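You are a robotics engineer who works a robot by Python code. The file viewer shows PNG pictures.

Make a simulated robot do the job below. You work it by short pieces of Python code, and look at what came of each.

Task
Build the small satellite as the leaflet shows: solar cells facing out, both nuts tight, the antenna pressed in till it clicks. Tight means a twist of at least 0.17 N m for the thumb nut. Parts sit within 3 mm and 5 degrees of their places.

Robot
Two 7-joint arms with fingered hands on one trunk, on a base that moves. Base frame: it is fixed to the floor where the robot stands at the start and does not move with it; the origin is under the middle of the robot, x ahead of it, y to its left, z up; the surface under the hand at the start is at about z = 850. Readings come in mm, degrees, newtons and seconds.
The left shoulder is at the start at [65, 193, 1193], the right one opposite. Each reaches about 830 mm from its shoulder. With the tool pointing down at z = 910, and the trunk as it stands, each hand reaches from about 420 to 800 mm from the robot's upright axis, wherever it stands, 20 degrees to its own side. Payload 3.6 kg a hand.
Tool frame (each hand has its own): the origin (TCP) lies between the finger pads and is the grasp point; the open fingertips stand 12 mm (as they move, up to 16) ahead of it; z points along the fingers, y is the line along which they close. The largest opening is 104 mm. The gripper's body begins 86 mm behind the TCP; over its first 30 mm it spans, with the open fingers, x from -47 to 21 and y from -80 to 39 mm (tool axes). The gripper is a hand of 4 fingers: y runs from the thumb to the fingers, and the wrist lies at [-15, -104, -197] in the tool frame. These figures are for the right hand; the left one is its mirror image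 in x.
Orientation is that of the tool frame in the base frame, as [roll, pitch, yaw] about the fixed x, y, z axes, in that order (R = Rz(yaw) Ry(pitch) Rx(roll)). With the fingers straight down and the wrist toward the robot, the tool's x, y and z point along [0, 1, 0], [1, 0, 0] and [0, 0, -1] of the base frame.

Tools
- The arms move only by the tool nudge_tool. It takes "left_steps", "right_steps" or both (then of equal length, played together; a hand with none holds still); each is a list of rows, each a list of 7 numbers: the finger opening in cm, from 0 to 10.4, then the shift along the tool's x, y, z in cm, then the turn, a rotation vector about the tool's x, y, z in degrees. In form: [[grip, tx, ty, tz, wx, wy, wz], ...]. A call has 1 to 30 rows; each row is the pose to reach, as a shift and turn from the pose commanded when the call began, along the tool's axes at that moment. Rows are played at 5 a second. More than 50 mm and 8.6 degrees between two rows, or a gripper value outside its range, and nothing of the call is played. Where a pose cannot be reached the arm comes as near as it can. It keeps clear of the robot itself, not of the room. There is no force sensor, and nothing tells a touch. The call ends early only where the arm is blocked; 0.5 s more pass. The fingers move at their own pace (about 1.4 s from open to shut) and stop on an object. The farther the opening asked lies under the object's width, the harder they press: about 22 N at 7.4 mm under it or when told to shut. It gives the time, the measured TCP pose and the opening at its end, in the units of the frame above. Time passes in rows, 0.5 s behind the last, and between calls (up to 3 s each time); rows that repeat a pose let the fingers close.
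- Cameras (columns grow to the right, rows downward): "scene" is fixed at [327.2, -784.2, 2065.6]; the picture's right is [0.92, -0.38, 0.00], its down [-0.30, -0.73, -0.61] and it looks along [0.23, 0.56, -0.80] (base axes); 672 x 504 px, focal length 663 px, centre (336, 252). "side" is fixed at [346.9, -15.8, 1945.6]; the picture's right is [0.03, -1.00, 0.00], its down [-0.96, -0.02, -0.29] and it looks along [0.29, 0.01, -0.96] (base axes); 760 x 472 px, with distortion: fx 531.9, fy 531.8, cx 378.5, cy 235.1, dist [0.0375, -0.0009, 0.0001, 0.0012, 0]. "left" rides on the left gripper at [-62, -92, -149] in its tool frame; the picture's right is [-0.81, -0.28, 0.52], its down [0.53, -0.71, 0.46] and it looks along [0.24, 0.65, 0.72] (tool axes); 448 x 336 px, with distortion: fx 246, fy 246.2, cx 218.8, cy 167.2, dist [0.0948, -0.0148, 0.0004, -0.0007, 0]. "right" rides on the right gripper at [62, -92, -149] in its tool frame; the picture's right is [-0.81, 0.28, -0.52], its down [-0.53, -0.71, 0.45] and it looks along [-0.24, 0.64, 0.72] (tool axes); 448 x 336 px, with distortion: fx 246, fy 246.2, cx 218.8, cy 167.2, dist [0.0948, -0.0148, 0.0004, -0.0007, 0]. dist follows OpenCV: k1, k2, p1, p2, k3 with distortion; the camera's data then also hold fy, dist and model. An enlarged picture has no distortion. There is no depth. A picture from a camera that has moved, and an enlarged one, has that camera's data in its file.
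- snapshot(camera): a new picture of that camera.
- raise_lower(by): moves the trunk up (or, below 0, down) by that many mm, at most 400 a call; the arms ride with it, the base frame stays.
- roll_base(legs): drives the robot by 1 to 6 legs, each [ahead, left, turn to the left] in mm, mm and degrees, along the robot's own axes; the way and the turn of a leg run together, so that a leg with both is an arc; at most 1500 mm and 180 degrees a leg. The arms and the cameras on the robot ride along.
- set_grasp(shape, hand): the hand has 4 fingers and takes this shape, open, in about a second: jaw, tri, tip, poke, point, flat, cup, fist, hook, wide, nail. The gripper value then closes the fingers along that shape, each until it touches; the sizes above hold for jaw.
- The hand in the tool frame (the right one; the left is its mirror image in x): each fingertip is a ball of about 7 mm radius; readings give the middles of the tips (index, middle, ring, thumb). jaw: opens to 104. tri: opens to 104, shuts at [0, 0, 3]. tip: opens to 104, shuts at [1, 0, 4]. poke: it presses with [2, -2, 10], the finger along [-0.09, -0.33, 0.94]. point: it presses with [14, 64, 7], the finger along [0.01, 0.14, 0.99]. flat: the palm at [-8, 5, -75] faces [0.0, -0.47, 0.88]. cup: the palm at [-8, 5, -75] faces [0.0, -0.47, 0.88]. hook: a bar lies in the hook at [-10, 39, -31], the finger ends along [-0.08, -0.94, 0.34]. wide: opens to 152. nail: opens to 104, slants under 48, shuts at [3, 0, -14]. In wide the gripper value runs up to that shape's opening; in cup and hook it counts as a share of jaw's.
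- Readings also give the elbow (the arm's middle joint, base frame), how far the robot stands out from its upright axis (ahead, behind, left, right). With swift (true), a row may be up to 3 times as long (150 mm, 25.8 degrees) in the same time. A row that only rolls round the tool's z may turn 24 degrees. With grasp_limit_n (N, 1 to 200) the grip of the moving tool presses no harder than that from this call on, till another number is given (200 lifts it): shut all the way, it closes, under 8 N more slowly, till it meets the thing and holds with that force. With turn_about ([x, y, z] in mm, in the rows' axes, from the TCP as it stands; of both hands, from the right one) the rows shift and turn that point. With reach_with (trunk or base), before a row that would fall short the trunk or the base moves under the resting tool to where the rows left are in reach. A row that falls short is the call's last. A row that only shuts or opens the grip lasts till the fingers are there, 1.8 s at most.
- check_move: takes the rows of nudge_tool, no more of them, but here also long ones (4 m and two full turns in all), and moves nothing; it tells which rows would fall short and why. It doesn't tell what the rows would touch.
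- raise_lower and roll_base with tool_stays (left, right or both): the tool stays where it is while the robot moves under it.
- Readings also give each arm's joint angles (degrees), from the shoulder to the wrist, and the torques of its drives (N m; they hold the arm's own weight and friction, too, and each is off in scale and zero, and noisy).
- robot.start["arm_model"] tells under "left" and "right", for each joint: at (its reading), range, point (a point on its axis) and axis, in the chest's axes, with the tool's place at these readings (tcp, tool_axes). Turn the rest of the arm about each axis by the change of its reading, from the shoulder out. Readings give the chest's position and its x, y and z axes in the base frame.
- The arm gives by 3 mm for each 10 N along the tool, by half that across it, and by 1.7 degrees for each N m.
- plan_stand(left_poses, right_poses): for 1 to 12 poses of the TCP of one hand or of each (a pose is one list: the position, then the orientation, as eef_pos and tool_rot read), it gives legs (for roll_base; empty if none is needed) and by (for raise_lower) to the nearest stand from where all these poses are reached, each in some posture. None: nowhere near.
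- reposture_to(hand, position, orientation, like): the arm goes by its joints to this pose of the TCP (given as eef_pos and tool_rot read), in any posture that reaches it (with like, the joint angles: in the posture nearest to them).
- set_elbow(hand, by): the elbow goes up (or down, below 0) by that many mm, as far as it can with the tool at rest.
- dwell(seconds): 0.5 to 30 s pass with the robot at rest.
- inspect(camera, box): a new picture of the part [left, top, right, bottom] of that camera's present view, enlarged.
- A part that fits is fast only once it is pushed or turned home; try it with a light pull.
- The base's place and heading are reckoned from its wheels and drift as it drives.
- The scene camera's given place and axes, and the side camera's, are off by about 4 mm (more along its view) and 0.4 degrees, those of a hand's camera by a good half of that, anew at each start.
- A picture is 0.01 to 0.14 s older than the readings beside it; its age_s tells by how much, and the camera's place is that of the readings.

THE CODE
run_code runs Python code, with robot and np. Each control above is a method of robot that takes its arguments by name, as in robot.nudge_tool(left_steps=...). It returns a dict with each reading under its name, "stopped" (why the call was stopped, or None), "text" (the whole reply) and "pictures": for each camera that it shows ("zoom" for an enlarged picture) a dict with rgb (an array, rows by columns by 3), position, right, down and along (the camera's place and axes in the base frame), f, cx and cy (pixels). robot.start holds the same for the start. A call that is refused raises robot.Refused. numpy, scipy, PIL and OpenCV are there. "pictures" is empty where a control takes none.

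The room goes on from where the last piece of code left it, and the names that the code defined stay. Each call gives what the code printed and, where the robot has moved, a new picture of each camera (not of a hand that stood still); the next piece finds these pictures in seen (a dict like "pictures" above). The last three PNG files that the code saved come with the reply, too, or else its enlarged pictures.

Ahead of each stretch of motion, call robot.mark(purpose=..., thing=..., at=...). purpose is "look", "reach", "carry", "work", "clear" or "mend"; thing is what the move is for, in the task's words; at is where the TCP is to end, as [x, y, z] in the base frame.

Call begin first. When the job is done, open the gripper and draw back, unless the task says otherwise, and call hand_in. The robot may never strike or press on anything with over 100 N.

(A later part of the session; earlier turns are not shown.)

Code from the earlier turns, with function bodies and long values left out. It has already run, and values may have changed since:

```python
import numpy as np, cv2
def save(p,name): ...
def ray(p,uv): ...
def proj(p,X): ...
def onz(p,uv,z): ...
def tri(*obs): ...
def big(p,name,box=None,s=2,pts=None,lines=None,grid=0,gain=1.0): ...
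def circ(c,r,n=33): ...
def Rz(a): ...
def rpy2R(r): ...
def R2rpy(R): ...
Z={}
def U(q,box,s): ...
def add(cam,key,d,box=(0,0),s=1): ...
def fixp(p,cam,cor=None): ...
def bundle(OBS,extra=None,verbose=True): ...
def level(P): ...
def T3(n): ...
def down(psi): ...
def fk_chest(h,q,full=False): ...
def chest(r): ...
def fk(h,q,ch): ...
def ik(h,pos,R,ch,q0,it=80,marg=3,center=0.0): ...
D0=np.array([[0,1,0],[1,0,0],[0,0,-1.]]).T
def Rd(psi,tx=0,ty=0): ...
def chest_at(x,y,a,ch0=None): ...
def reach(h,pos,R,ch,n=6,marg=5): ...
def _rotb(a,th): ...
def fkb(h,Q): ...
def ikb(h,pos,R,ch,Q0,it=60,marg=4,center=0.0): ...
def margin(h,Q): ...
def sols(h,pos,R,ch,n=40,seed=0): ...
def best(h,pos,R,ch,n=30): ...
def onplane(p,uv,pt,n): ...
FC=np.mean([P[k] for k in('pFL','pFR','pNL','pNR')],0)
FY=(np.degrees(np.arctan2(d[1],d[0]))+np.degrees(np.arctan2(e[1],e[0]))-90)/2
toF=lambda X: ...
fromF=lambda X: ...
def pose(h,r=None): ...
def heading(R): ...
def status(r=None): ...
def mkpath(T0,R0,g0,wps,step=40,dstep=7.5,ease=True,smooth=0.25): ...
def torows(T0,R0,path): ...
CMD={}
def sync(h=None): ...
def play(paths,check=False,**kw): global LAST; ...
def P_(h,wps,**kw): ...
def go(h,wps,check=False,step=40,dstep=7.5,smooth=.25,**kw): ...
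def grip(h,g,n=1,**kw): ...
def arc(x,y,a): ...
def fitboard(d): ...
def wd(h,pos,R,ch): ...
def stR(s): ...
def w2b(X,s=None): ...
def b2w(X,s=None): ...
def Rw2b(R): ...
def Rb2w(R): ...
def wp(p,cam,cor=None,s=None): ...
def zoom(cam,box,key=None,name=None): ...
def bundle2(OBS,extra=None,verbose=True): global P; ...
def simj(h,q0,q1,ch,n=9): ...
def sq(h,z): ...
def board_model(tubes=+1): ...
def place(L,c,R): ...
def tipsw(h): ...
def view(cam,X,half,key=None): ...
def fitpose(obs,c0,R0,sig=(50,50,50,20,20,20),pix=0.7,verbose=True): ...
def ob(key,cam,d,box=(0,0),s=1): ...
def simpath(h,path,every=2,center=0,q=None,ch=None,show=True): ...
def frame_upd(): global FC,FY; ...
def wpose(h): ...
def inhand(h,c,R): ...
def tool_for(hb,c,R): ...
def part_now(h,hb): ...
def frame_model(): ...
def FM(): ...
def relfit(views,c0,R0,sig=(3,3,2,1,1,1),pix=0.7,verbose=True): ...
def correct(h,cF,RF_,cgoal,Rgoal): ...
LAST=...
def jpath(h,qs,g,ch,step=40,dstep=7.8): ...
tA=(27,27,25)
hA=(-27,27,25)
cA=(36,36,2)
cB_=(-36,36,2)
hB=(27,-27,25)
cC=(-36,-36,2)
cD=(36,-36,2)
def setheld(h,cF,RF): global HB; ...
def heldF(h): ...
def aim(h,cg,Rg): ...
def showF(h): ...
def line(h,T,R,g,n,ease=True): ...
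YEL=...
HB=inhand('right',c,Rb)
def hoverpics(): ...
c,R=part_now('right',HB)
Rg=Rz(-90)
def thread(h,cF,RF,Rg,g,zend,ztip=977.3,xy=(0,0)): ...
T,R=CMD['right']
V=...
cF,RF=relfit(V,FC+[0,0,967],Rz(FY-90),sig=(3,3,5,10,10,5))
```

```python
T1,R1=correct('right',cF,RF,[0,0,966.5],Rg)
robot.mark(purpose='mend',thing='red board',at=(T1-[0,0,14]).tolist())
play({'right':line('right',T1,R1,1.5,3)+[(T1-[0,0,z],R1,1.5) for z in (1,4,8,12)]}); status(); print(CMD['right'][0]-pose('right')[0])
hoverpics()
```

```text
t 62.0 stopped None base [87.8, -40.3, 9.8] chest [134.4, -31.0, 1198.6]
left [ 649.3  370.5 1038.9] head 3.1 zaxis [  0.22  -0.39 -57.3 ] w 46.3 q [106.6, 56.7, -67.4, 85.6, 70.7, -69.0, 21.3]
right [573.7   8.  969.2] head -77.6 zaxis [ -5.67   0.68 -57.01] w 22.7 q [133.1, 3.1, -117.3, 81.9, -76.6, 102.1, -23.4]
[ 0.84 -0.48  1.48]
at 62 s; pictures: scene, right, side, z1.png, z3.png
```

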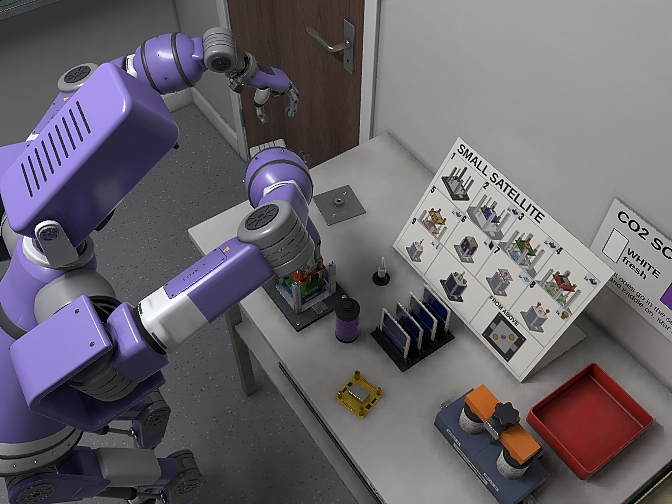

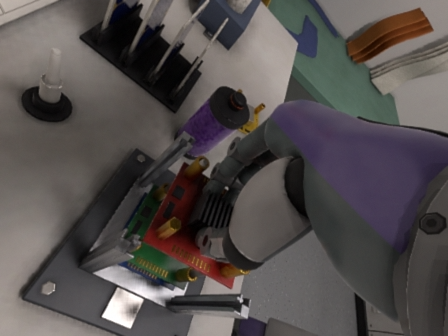

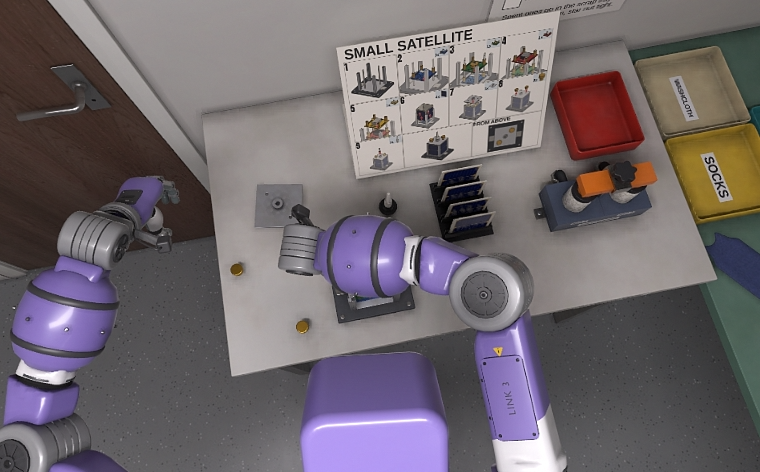

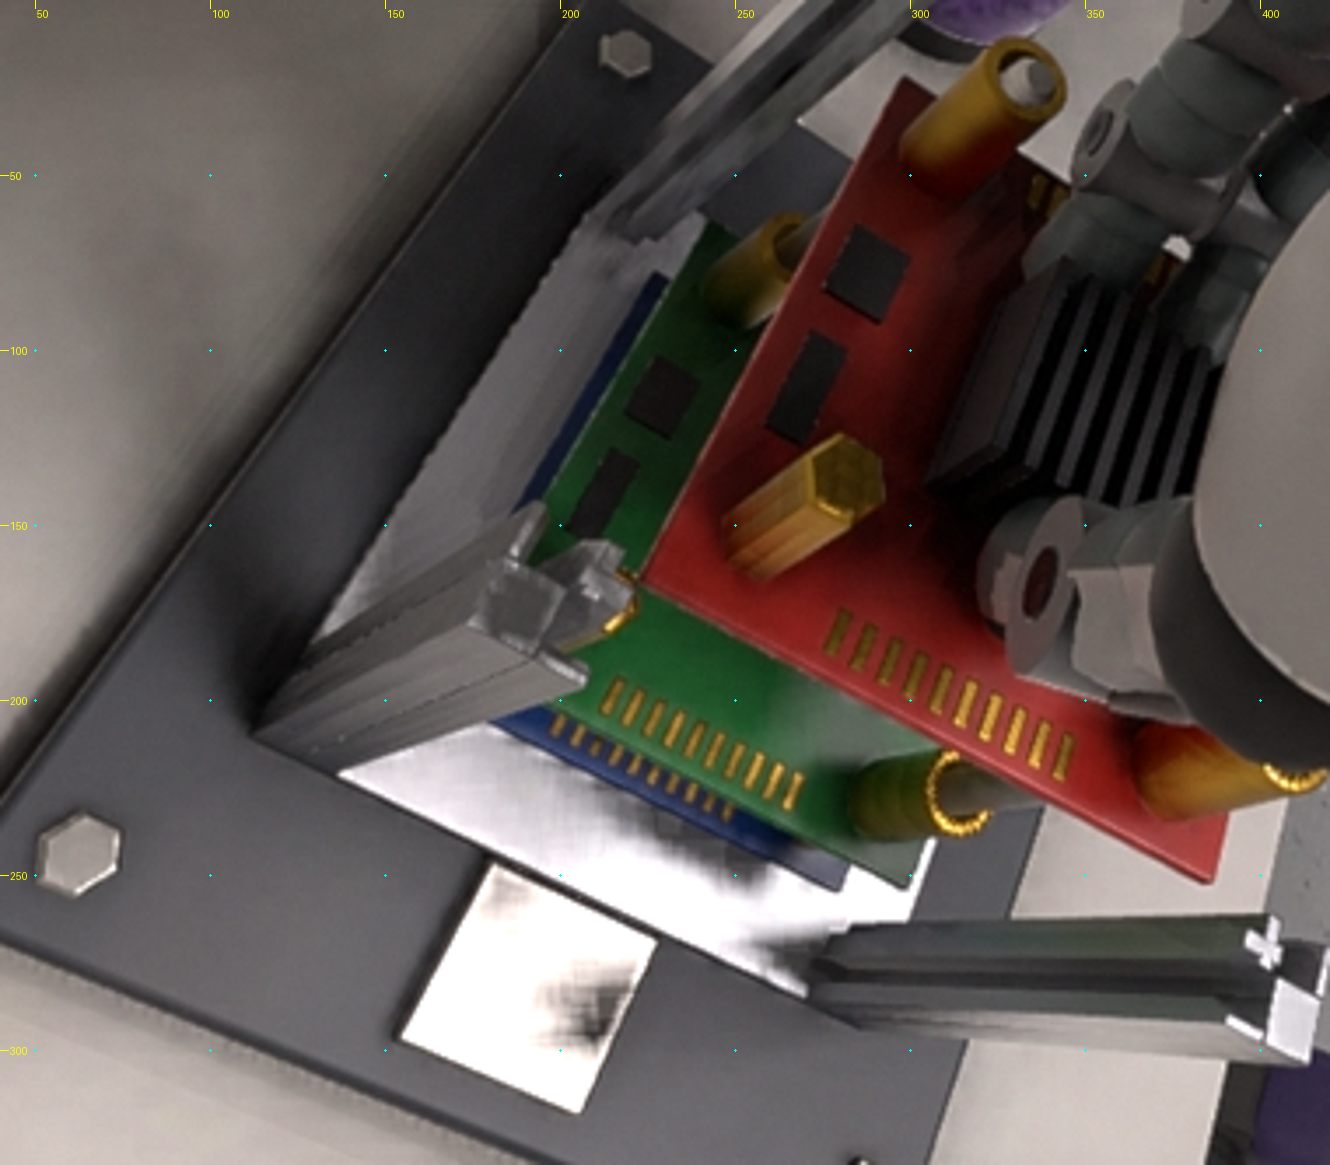

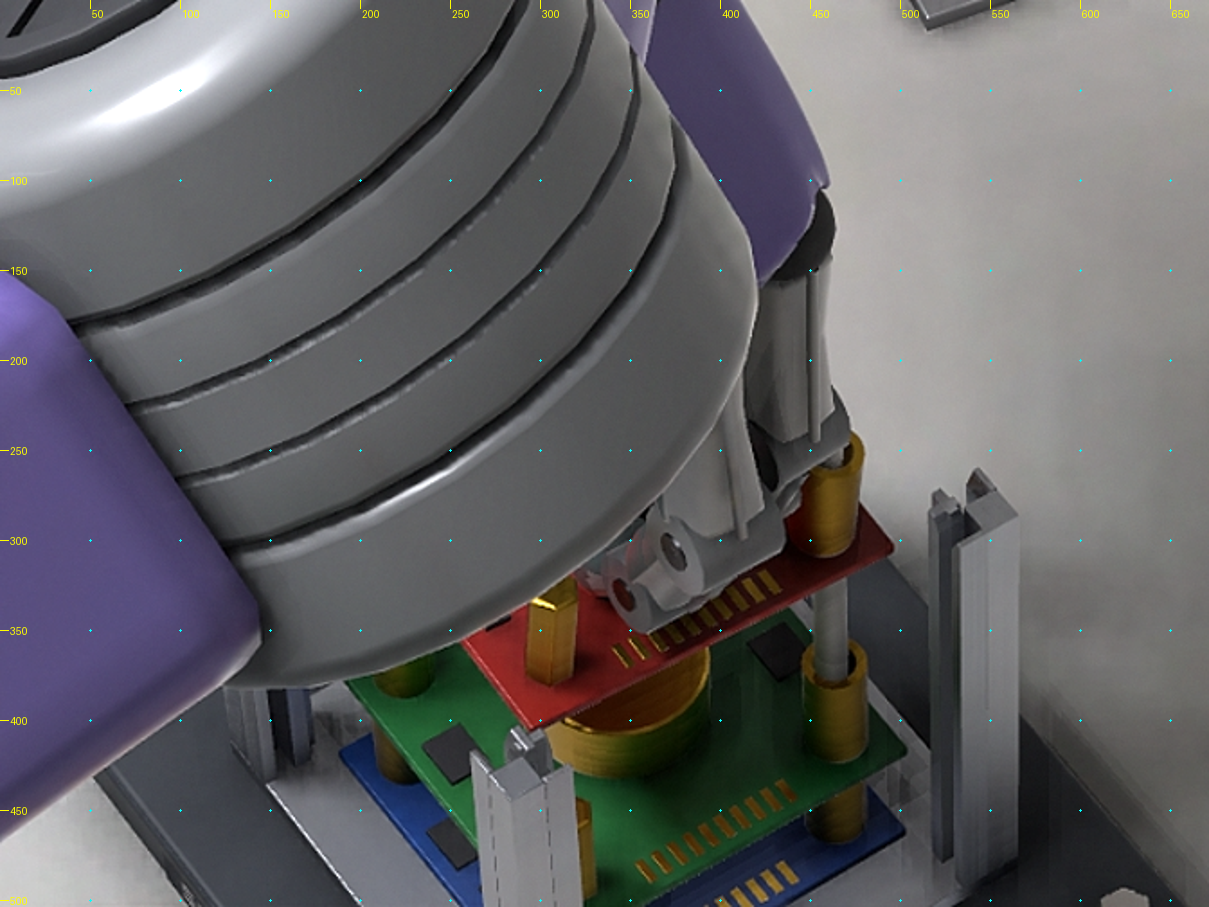

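```python
V=[('d','right',(40,0),3.5,[('bFR',(626,54)),('bFL',(79,853)),('pNL',(1295,1022)),('pFL',(519,603)),((-50,50,965.4),(1308,1063))],[(tA,(1026,79)),(hA,(846,475)),(cA,(905,75)),(cB_,(642,576)),(cC,(1211,881))]),
('c','scene',(0,0),1.8,[('pFR',(988,510)),('pNR',(514,775))],[(cA,(894,547)),(cD,(533,725))])]
cF,RF=relfit(V,FC+[0,0,954],Rz(FY-90),sig=(3,3,5,10,10,5)); print('z axis',RF[:,2]*57.3)
for m in [(27,27,0),(27,27,24),(-27,-27,0),(-27,-27,24)]: print(m,cF+RF@m)
```

```text
d right [0.6 0.1 1.  0.6 0.6 0.7 0.4 0.3 0.6 0.8]
  c scene [1.5 0.5 0.7 1.6]
part in frame [ -0.67   0.53 953.96] rpy [ -4.92   2.19 -90.43] | shift vs prediction [-0.67  0.53 -0.04  2.21  4.91 -0.34] sd [0.2  0.22 0.31 0.41 0.34 0.18]
z axis [ 4.9  -2.22 57.05]
(27, 27, 0) [ 26.03 -26.56 950.62]
(27, 27, 24) [ 28.08 -27.49 974.51]
(-27, -27, 0) [-27.37  27.62 957.31]
(-27, -27, 24) [-25.31  26.7  981.2 ]
at 62 s; pictures: none, as the robot has not moved
```

```python
T1,R1=correct('right',cF,RF,[0,0,953.5],Rg)
robot.mark(purpose='carry',thing='red board',at=(T1-[0,0,37]).tolist())
play({'right':line('right',T1,R1,1.5,2)+[(T1-[0,0,z],R1,1.5) for z in (2,7,15,24,31,35,37.5)]}); status(); print(CMD['right'][0]-pose('right')[0])
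view('right',FC+[0,0,930],100,'a'); big(wp(Z['a'],'right'),'z1.png',s=2.4,gain=1.3,grid=50)
view('scene',FC+[0,0,925],100,'c'); big(wp(Z['c'],'scene'),'z3.png',s=1.6,gain=1.4,grid=50,lines=place(board_model(1),FC+[0,0,915.4],Rz(FY-90)))
```

```text
t 64.1 stopped None base [87.8, -40.3, 9.8] chest [134.4, -31.0, 1198.6]
left [ 649.3  370.6 1038.8] head 3.1 zaxis [  0.22  -0.39 -57.3 ] w 46.3 q [106.6, 56.7, -67.4, 85.6, 70.7, -69.0, 21.3]
right [572.4   8.4 932.4] head -77.5 zaxis [ -0.33  -0.38 -57.3 ] w 22.8 q [130.2, 1.4, -120.4, 84.6, -81.8, 98.5, -16.3]
[ 1.49 -0.96  0.35]
at 64 s; pictures: scene, right, side, z1.png, z3.png
```

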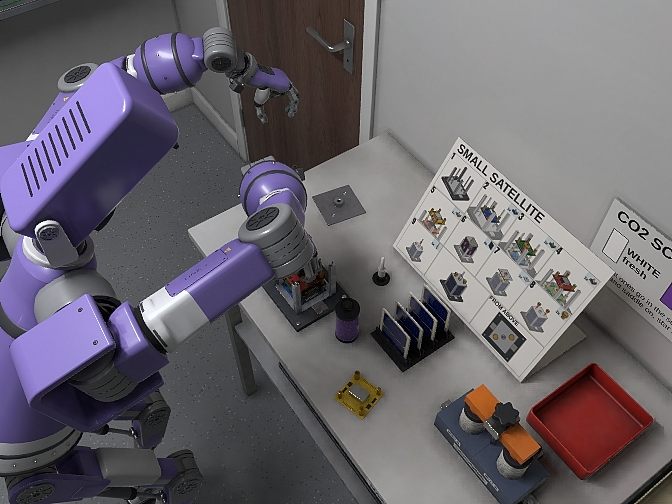

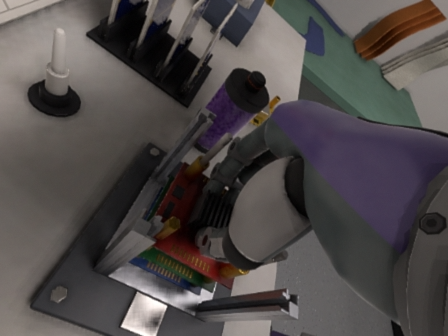

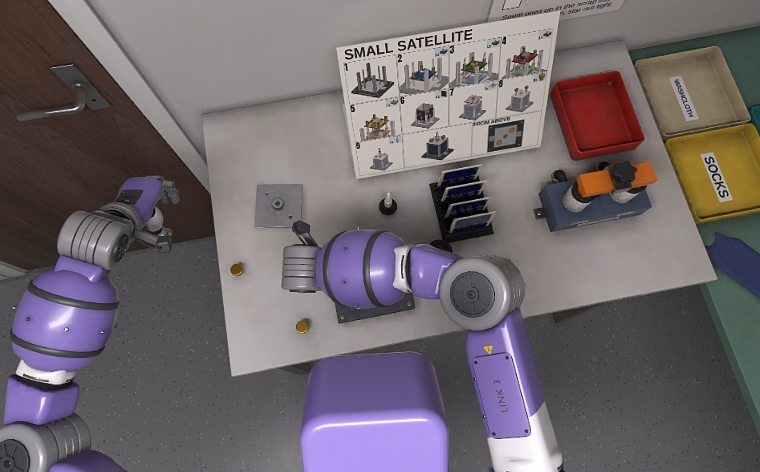

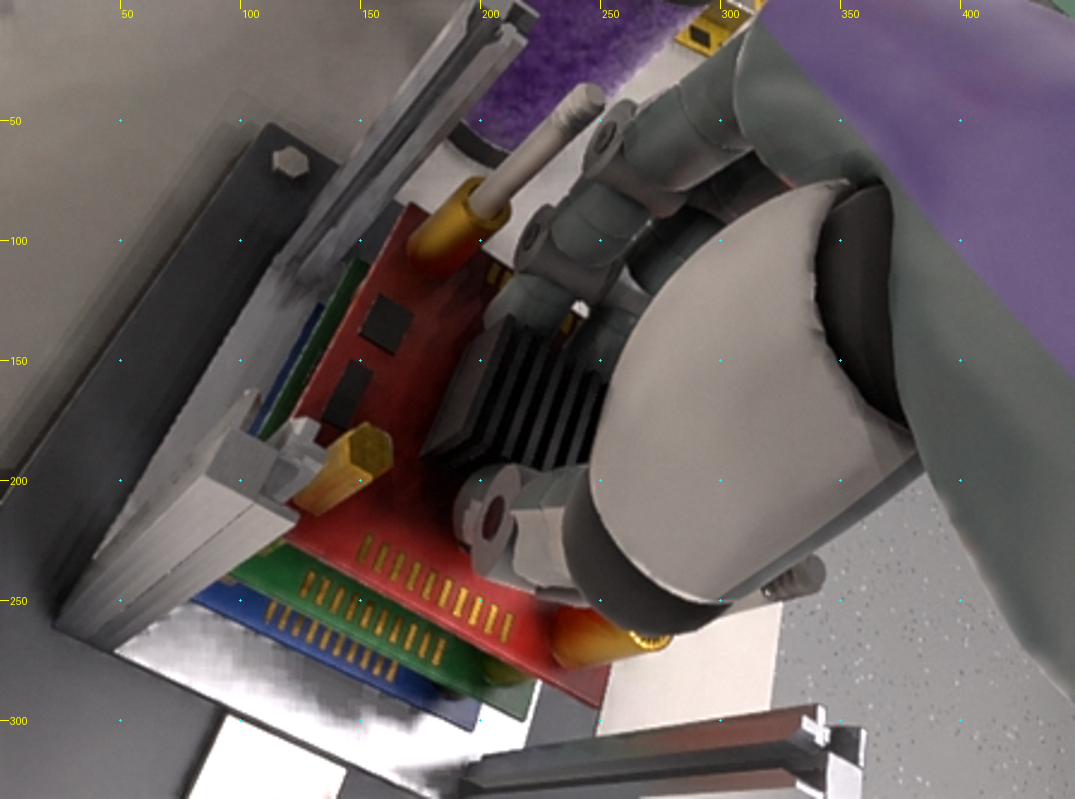

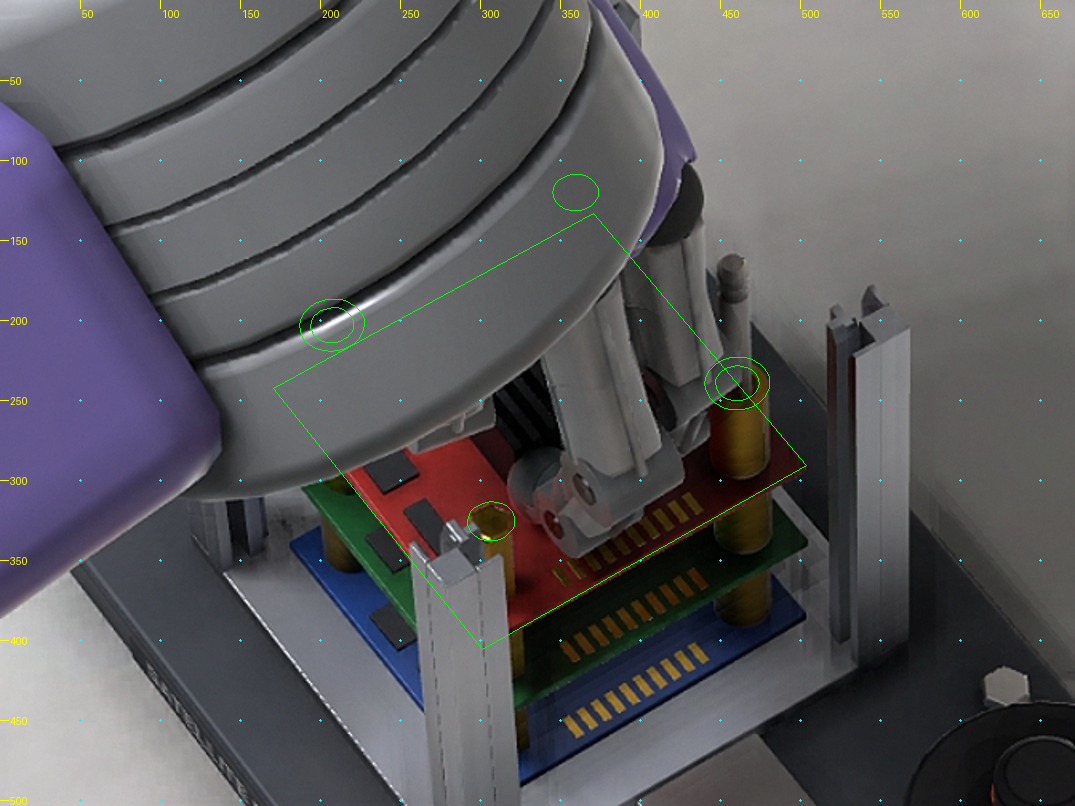

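```python
T,R=CMD['right']; yy=YEL[1]-90; yl=w2b([*YEL[0],865])+[0.5,0.5,0]
robot.mark(purpose='clear',thing='red board',at=(T+[0,0,80]).tolist())
grip('right',3.6,n=1)
wps=[(T+[0,0,80],R,3.8,26),([580,-120,1025],Rd(-70),4.8),(yl+[0,5,110],Rd(yy),5.0),(yl+[0,0,30],Rd(yy),5.0,25)]
simpath('right',P_('right',wps),4,center=3)
robot.mark(purpose='reach',thing='yellow board',at=yl.tolist())
go('right',wps); status()
cY=np.array([*YEL[0],850.0]); RY=Rz(yy)
view('right',cY+[0,0,15],75,'a'); big(wp(Z['a'],'right'),'z1.png',s=2.8,lines=place(board_model(-1),cY,RY),pts=tipsw('right'),gain=1.3,grid=50)
L=FM()+place(board_model(1),FC+[0,0,915.4],Rz(FY-90))
view('scene',FC+[0,0,925],100,'b'); big(wp(Z['b'],'scene'),'z2.png',s=1.5,lines=L,gain=1.4,grid=50)
```

```text
0 [574.   7. 946.] h-78 q [ 131.    2. -119.   85.  -81.  100.  -17.] err 0.0 elbow [ 484. -152. 1258.]
4 [ 576.  -41. 1017.] h-75 q [ 142.   12. -117.   96.  -79.  103.  -22.] err 0.0 elbow [ 474. -210. 1311.]
8 [ 583. -188. 1001.] h-66 q [ 142.   41. -120.  117.  -98.  102.  -34.] err 0.0 elbow [ 446. -362. 1287.]
12 [ 587. -264.  930.] h-62 q [ 128.   58. -116.  121. -119.   99.  -44.] err 0.0 elbow [ 412. -432. 1214.]
14 [ 587. -267.  896.] h-62 q [ 120.   57. -114.  119. -124.   98.  -43.] err 0.0 elbow [ 415. -431. 1192.]
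t 68.8 stopped None base [87.8, -40.3, 9.8] chest [134.6, -31.6, 1203.4]
left [ 649.3  370.6 1039. ] head 3.1 zaxis [  0.22  -0.39 -57.3 ] w 46.3 q [105.9, 56.6, -67.7, 85.4, 70.5, -68.5, 21.3]
right [ 585.6 -267.8  895.4] head -61.8 zaxis [  0.18  -0.13 -57.3 ] w 49.6 q [128.5, 54.2, -126.4, 118.8, -121.4, 91.7, -39.1]
at 69 s; pictures: scene, right, side, z1.png, z2.png
```

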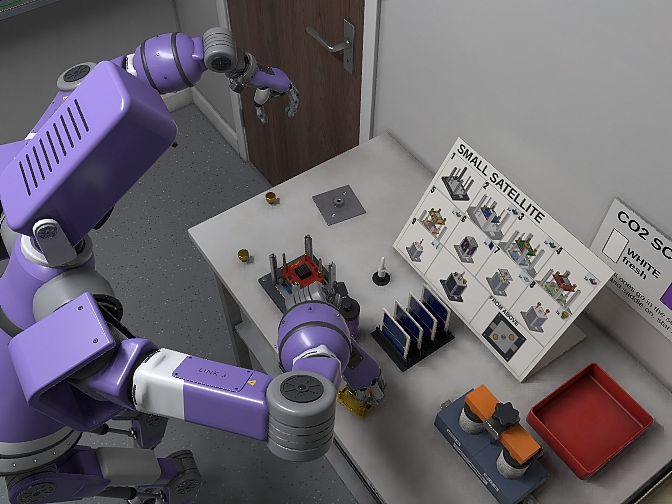

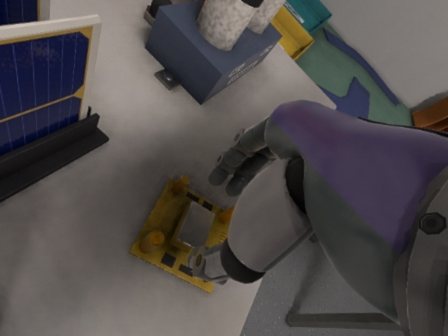

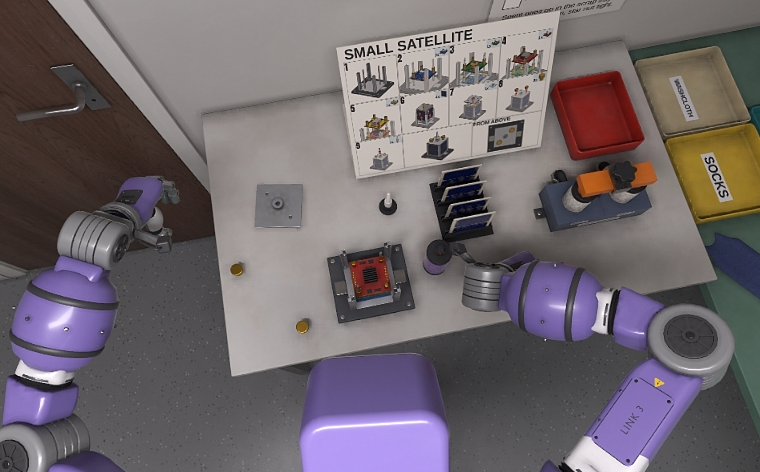

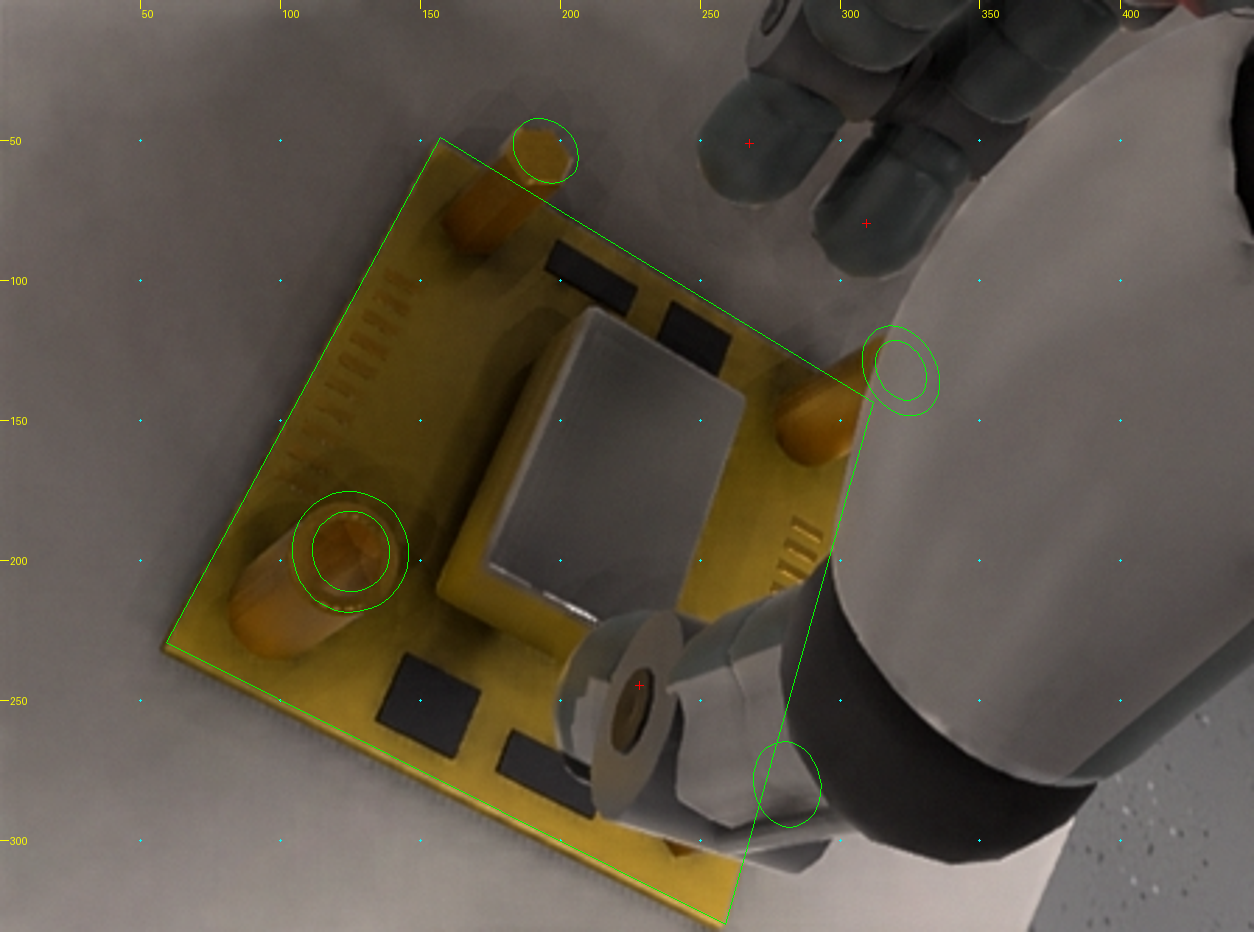

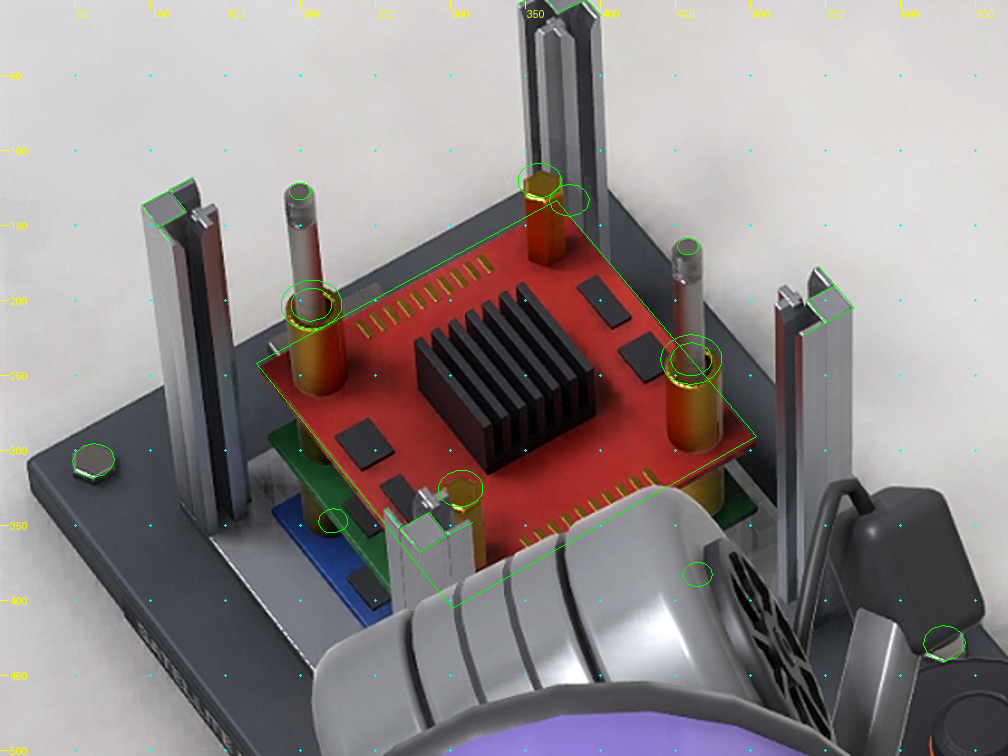

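```python
yl2=yl+[0,0.4,0.3]
go('right',[(yl2+[0,0,14],Rd(yy),4.8,14),(yl2,Rd(yy),4.8,10)])
grip('right',2.4,n=2,grasp_limit_n=14); status(); print(LAST['right_fingertips'])
view('right',cY+[0,0,12],72,'a'); big(wp(Z['a'],'right'),'z1.png',s=2.8,gain=1.6,grid=50)
```

```text
t 71.8 stopped None base [87.8, -40.3, 9.8] chest [135.4, -31.4, 1199.6]
left [ 650.8  369.3 1040.2] head 3.1 zaxis [  0.22  -0.29 -57.3 ] w 46.3 q [106.6, 56.7, -67.4, 85.6, 70.7, -69.1, 21.3]
right [ 585.5 -266.4  866. ] head -61.8 zaxis [  0.18  -0.13 -57.3 ] w 32.1 q [123.3, 53.8, -124.5, 117.2, -124.8, 91.1, -38.0]
[[8.4, 22.5, 3.8], [-9.4, 22.0, 4.6], [-25.3, -7.2, -61.7], [0.0, -23.7, 3.3]]
at 72 s; pictures: scene, right, side, z1.png
```

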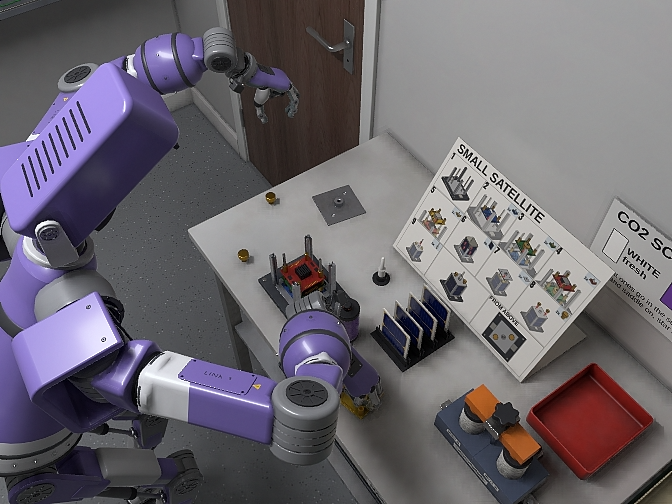

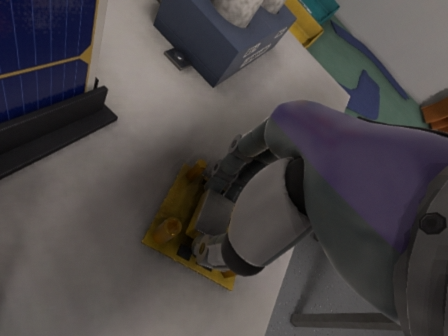

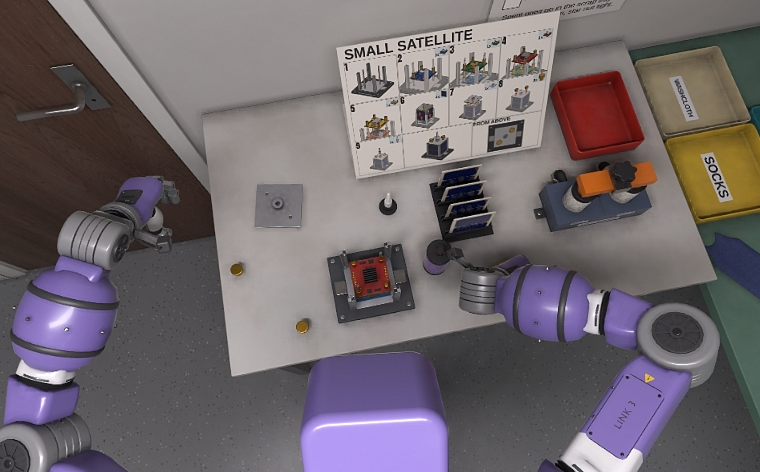

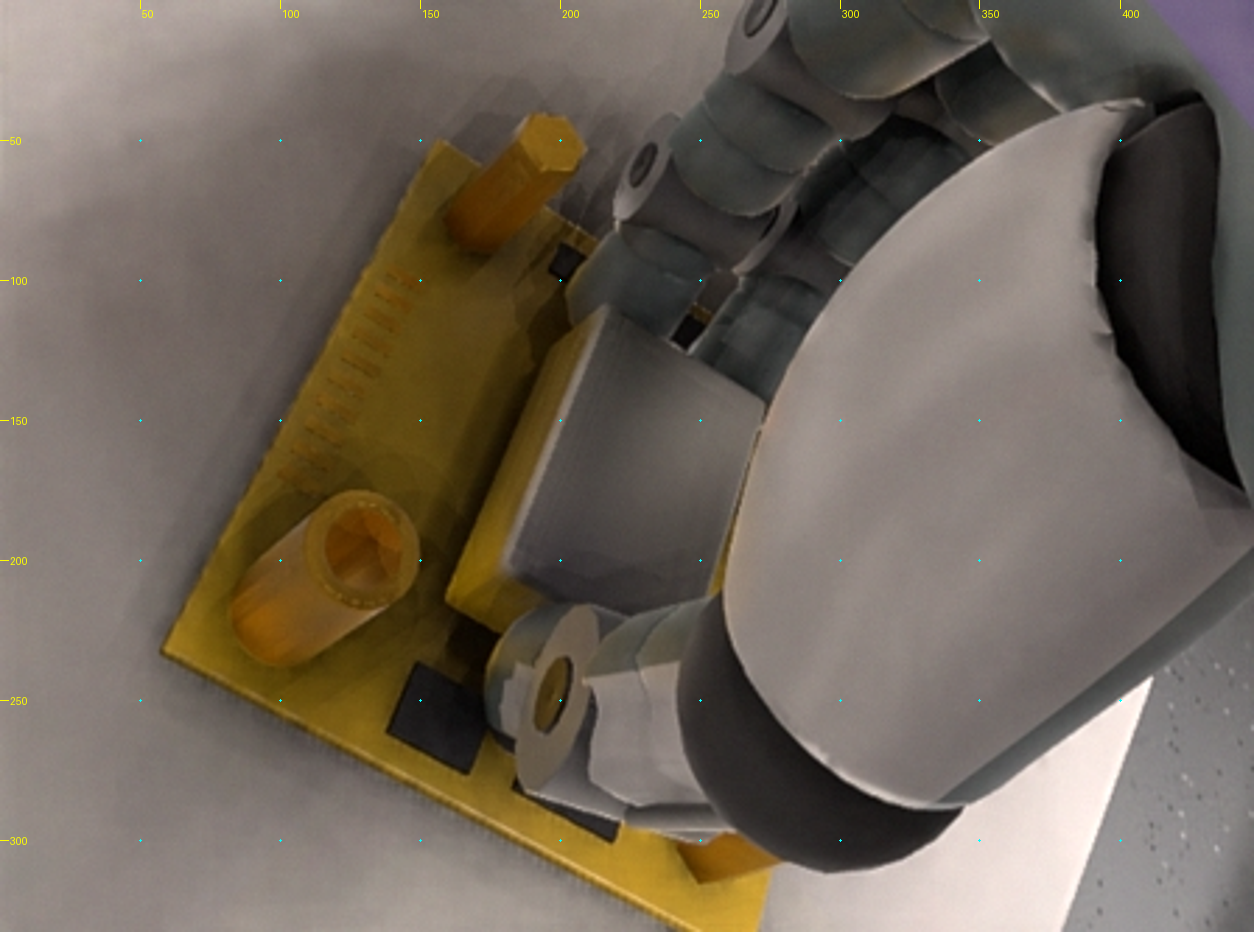

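```python
oR=ob('a','right',[(tA,(551,141)),(hA,(362,549)),(cA,(441,139)),(cB_,(162,649))],s=2.8)
Tw,Rw=wpose('right'); c,Rb=fitpose(oR,Tw+[0,0,-15],Rz(heading(Rw)),sig=(10,10,2,2,2,5)); HB=inhand('right',c,Rb); print(HB[0],R2rpy(D0@HB[1]))
Tt,Rt=tool_for(HB,FC+[0,0,986],Rz(FY)); Tt=Tt+[0.5,0.5,1]
T0,R0=CMD['right']
wps=[(T0+[0,0,40],R0,2.4,22),(T0+[-5,35,135],Rd(-45),2.4),([578,-110,1035],Rd(-15),2.4),(Tt+[0,-12,20],Rt,2.4),(Tt,Rt,2.4,15)]
r=go('right',wps,check=True); simpath('right',P_('right',wps),4,center=3)
if 'every row' in r['text']:
    robot.mark(purpose='carry',thing='yellow board',at=Tt.tolist())
    go('right',wps); status(); hoverpics()
```

```text
fit [ 584.51 -267.98  848.97] rpy [ -1.51  -0.93 -62.33] res px [1.  0.6 0.8 0.4] sd [0.2  0.48 0.75 0.44 0.49 0.21]
[-0.92 -0.43 16.32] [-1.6  -0.74 -0.51]
15 rows: every row is in reach
right fingertips at the last pose, as now bent (base frame): [[594.0, 21.0, 999.0], [598.0, 5.0, 999.0], [574.0, -19.0, 1065.0], [551.0, 3.0, 1001.0]]
0 [ 587. -266.  878.] h-62 q [ 122.   55. -120.  118. -125.   94.  -40.] err 0.0 elbow [ 422. -424. 1196.]
4 [ 582. -225.  995.] h-44 q [ 131.   59. -107.  128. -118.  102.  -59.] err 0.0 elbow [ 408. -435. 1231.]
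8 [ 578. -111. 1032.] h-15 q [ 133.   47. -101.  128. -116.   94.  -75.] err 0.0 elbow [ 443. -385. 1254.]
12 [ 575.   -7. 1021.] h13 q [ 127.   38.  -97.  122. -119.   79.  -94.] err 0.0 elbow [ 471. -339. 1239.]
14 [ 575.    8. 1005.] h13 q [ 125.   35.  -97.  121. -121.   79.  -92.] err 0.0 elbow [ 479. -323. 1229.]
t 75.3 stopped None base [87.8, -40.3, 9.8] chest [133.7, -32.0, 1203.9]
left [ 650.8  369.2 1040.3] head 3.1 zaxis [  0.22  -0.29 -57.3 ] w 46.3 q [106.0, 56.6, -67.7, 85.4, 70.5, -68.5, 21.3]
right [ 574.2    9.5 1002.7] head 13.0 zaxis [ -1.29   1.14 -57.27] w 32.0 q [132.7, 32.6, -107.3, 120.5, -119.0, 72.6, -87.7]
at 75 s; pictures: scene, right, side, z1.png, z3.png
```

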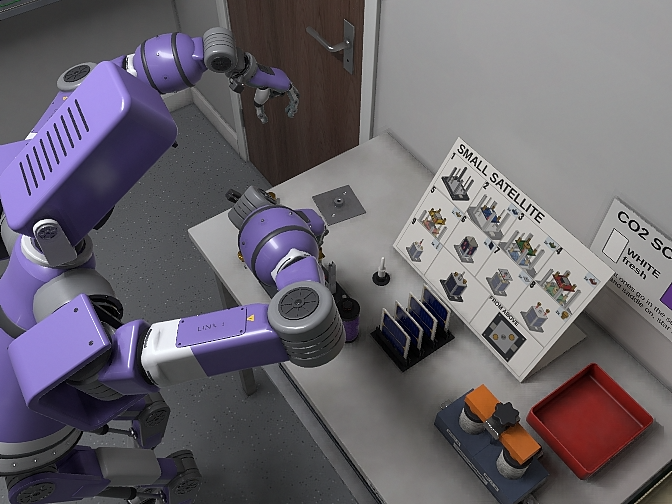

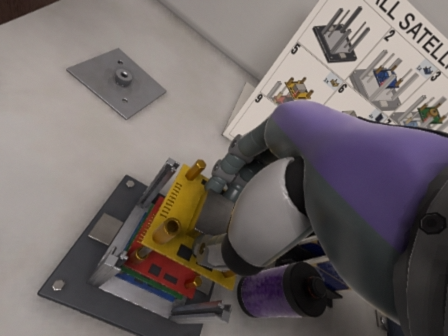

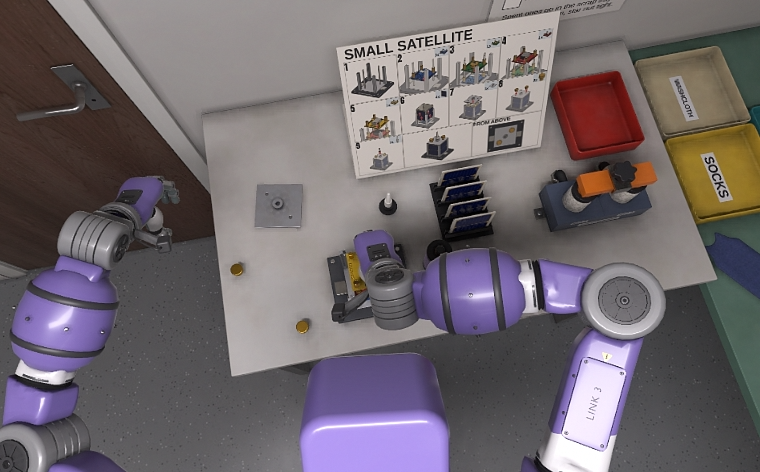

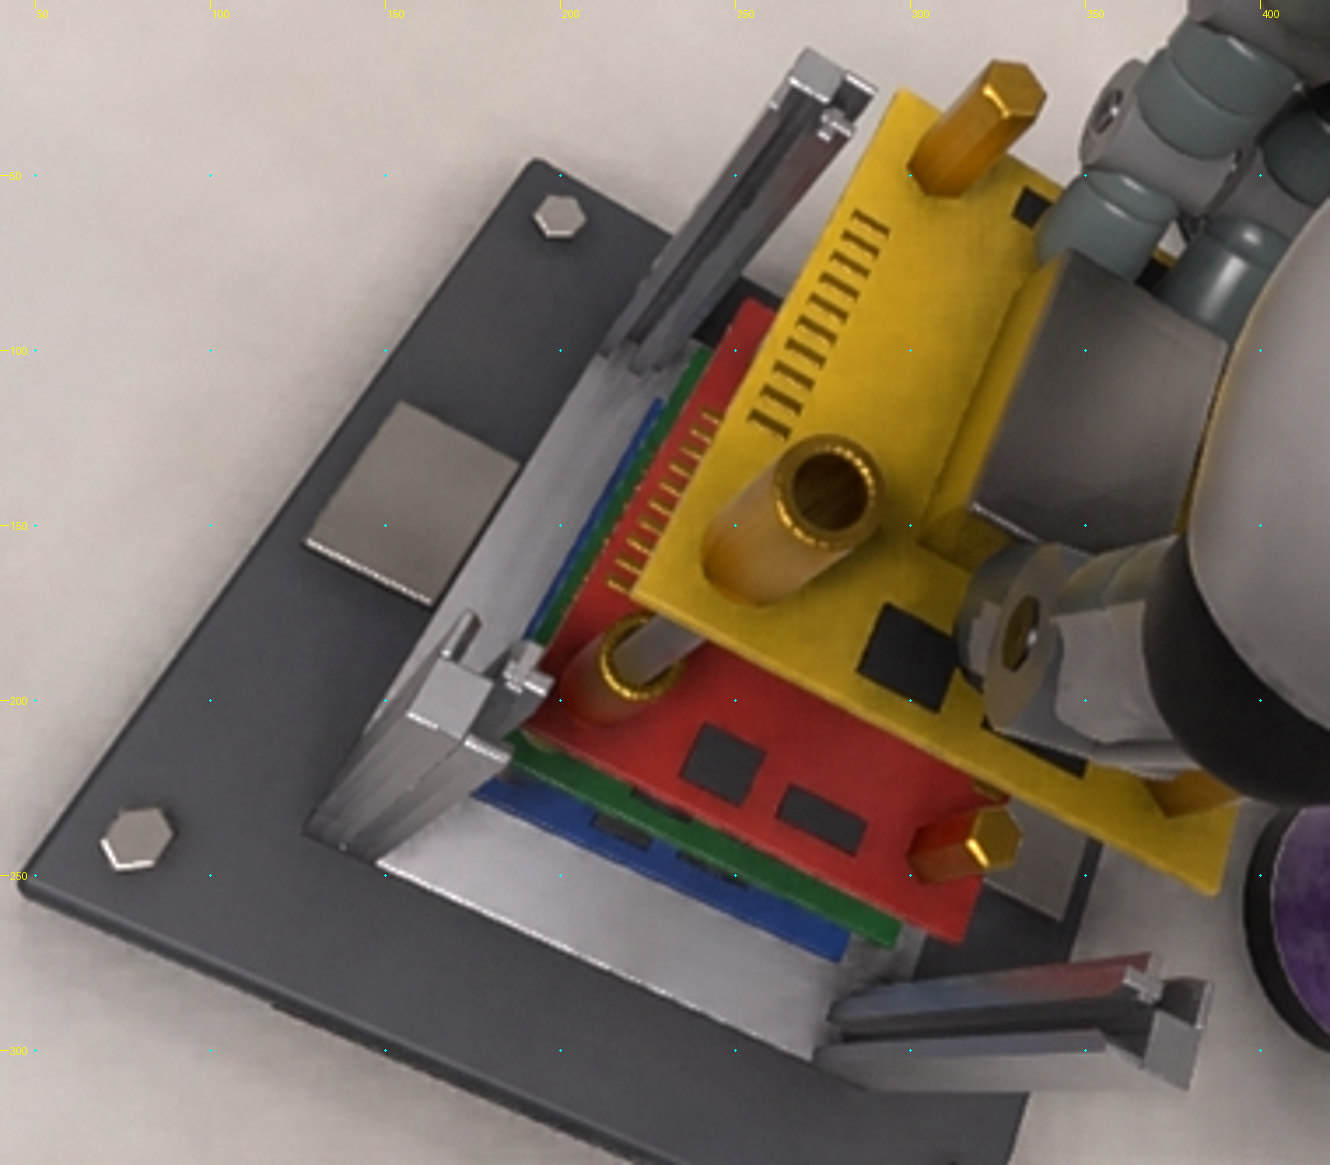

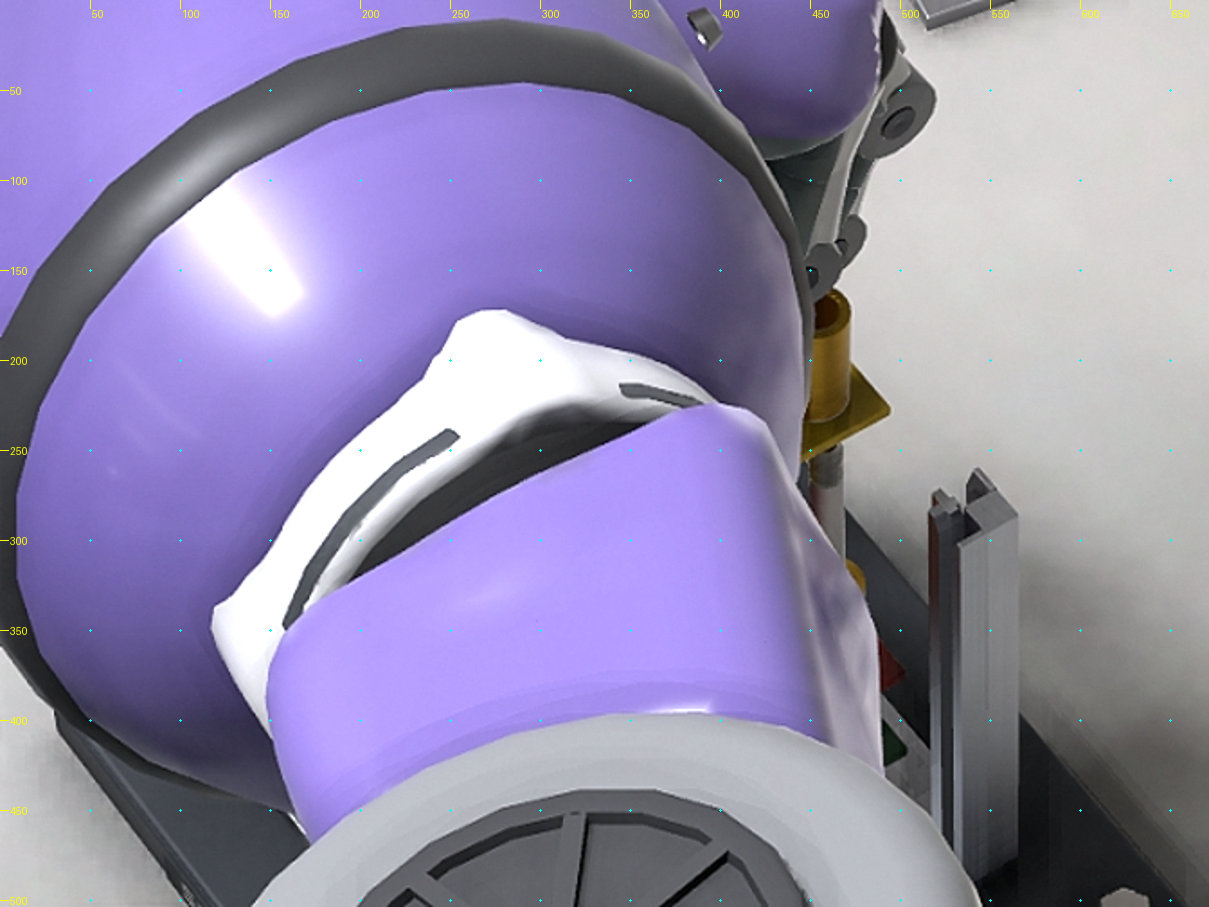

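```python
view('side',FC+Rz(FY)@[0,30,975],90,'b'); big(wp(Z['b'],'side'),'z2.png',box=(180,0,520,473),s=2.4,gain=1.4,grid=50)
```

```text
at 75 s; pictures: z2.png
```

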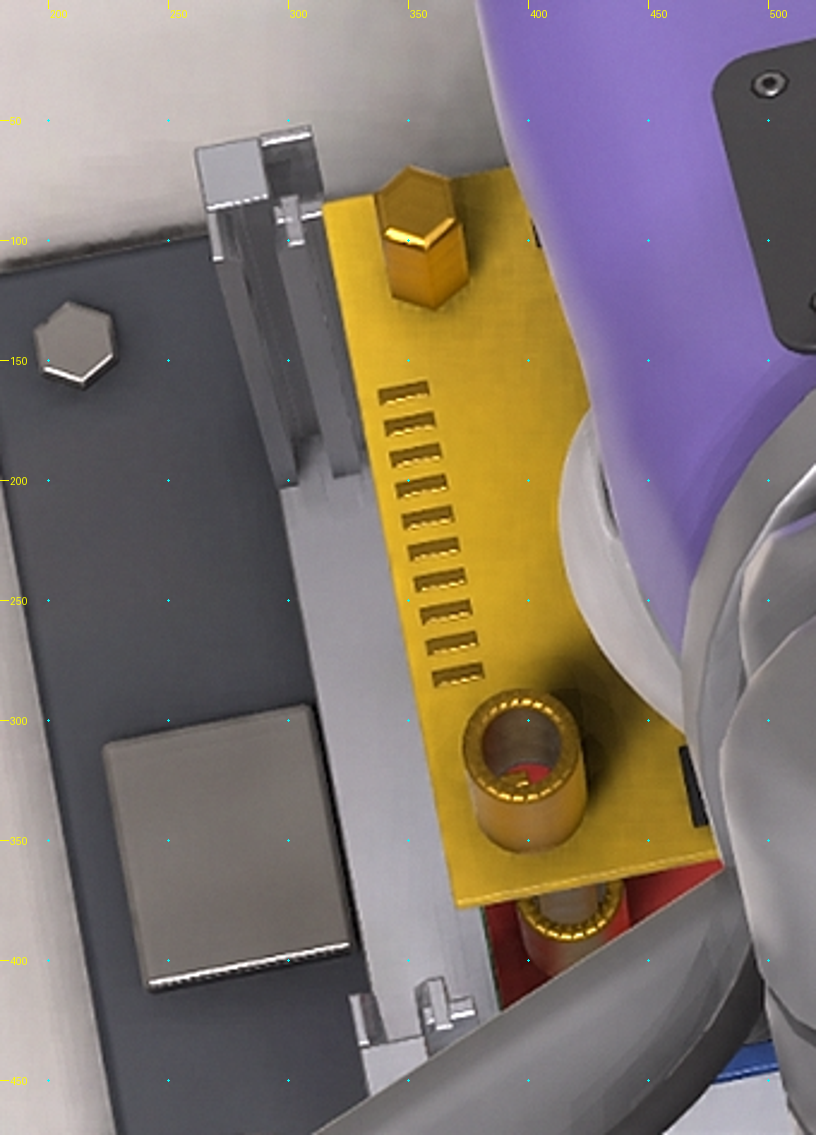

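```python
V=[('d','right',(40,0),3.5,[('bFL',(560,217)),('bNL',(138,838)),('pNL',(449,700)),('pFL',(816,76)),('pNR',(1171,1048)),((-50,-50,965.4),(1188,1089))],[(tA,(1014,90)),(hA,(829,491)),(cA,(901,87)),(cB_,(631,594)),(cC,(1215,892))]),
('c','scene',(0,0),1.8,[('pFR',(988,510))],[(cD,(891,406))]),
('b','side',(180,0),2.4,[('pFL',(232,174)),('bFL',(76,342))],[(tA,(416,206)),(hA,(522,745)),(cA,(322,203)),(cB_,(456,904))])]
c,R=part_now('right',HB)
relfit(V[:1],c,R); cF,RF=relfit(V,c,R); Rg=np.eye(3)
T1,R1=correct('right',cF,RF,[0,0,980.5],Rg)
robot.mark(purpose='carry',thing='yellow board',at=(T1-[0,0,41]).tolist())
play({'right':line('right',T1,R1,2.4,2)}); status()
view('side',FC+Rz(FY)@[0,30,975],90,'b'); big(wp(Z['b'],'side'),'z2.png',box=(180,0,520,473),s=2.4,gain=1.4,grid=50,lines=place(board_model(-1),FC+[0,0,980.5],Rz(FY)))
view('scene',FC+Rz(FY)@[27,-27,975],50,'c'); big(wp(Z['c'],'scene'),'z3.png',box=(200,0,550,504),s=1.6,gain=1.4,grid=50,lines=place(board_model(-1),FC+[0,0,980.5],Rz(FY))+FM())
```

```text
d right [0.3 0.4 1.  0.3 0.3 0.4 0.3 0.4 0.3 0.4 0.1]
part in frame [ -0.07   1.84 986.31] rpy [-0.01  0.64  0.18] | shift vs prediction [0.05 0.11 1.18 0.19 0.35 0.28] sd [0.35 0.3  0.65 0.41 0.4  0.22]
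  d right [0.2 0.4 0.7 0.2 0.5 0.6 0.4 0.2 0.5 0.5 0.2]
  c scene [0.8 0.1]
  b side [0.5 0.5 0.2 0.3 0.8 0.9]
part in frame [  0.03   2.02 986.36] rpy [0.07 0.91 0.22] | shift vs prediction [0.14 0.29 1.24 0.27 0.63 0.32] sd [0.2  0.14 0.4  0.27 0.26 0.12]
t 76.1 stopped None base [87.8, -40.3, 9.8] chest [133.8, -31.9, 1203.9]
left [ 650.8  369.4 1040.1] head 3.1 zaxis [  0.22  -0.29 -57.3 ] w 46.3 q [106.0, 56.6, -67.7, 85.4, 70.5, -68.5, 21.3]
right [574.    6.2 997.3] head 13.2 zaxis [ -0.2    1.29 -57.29] w 32.0 q [132.2, 33.0, -107.9, 121.6, -121.4, 72.7, -86.5]
at 76 s; pictures: scene, right, side, z2.png, z3.png
```

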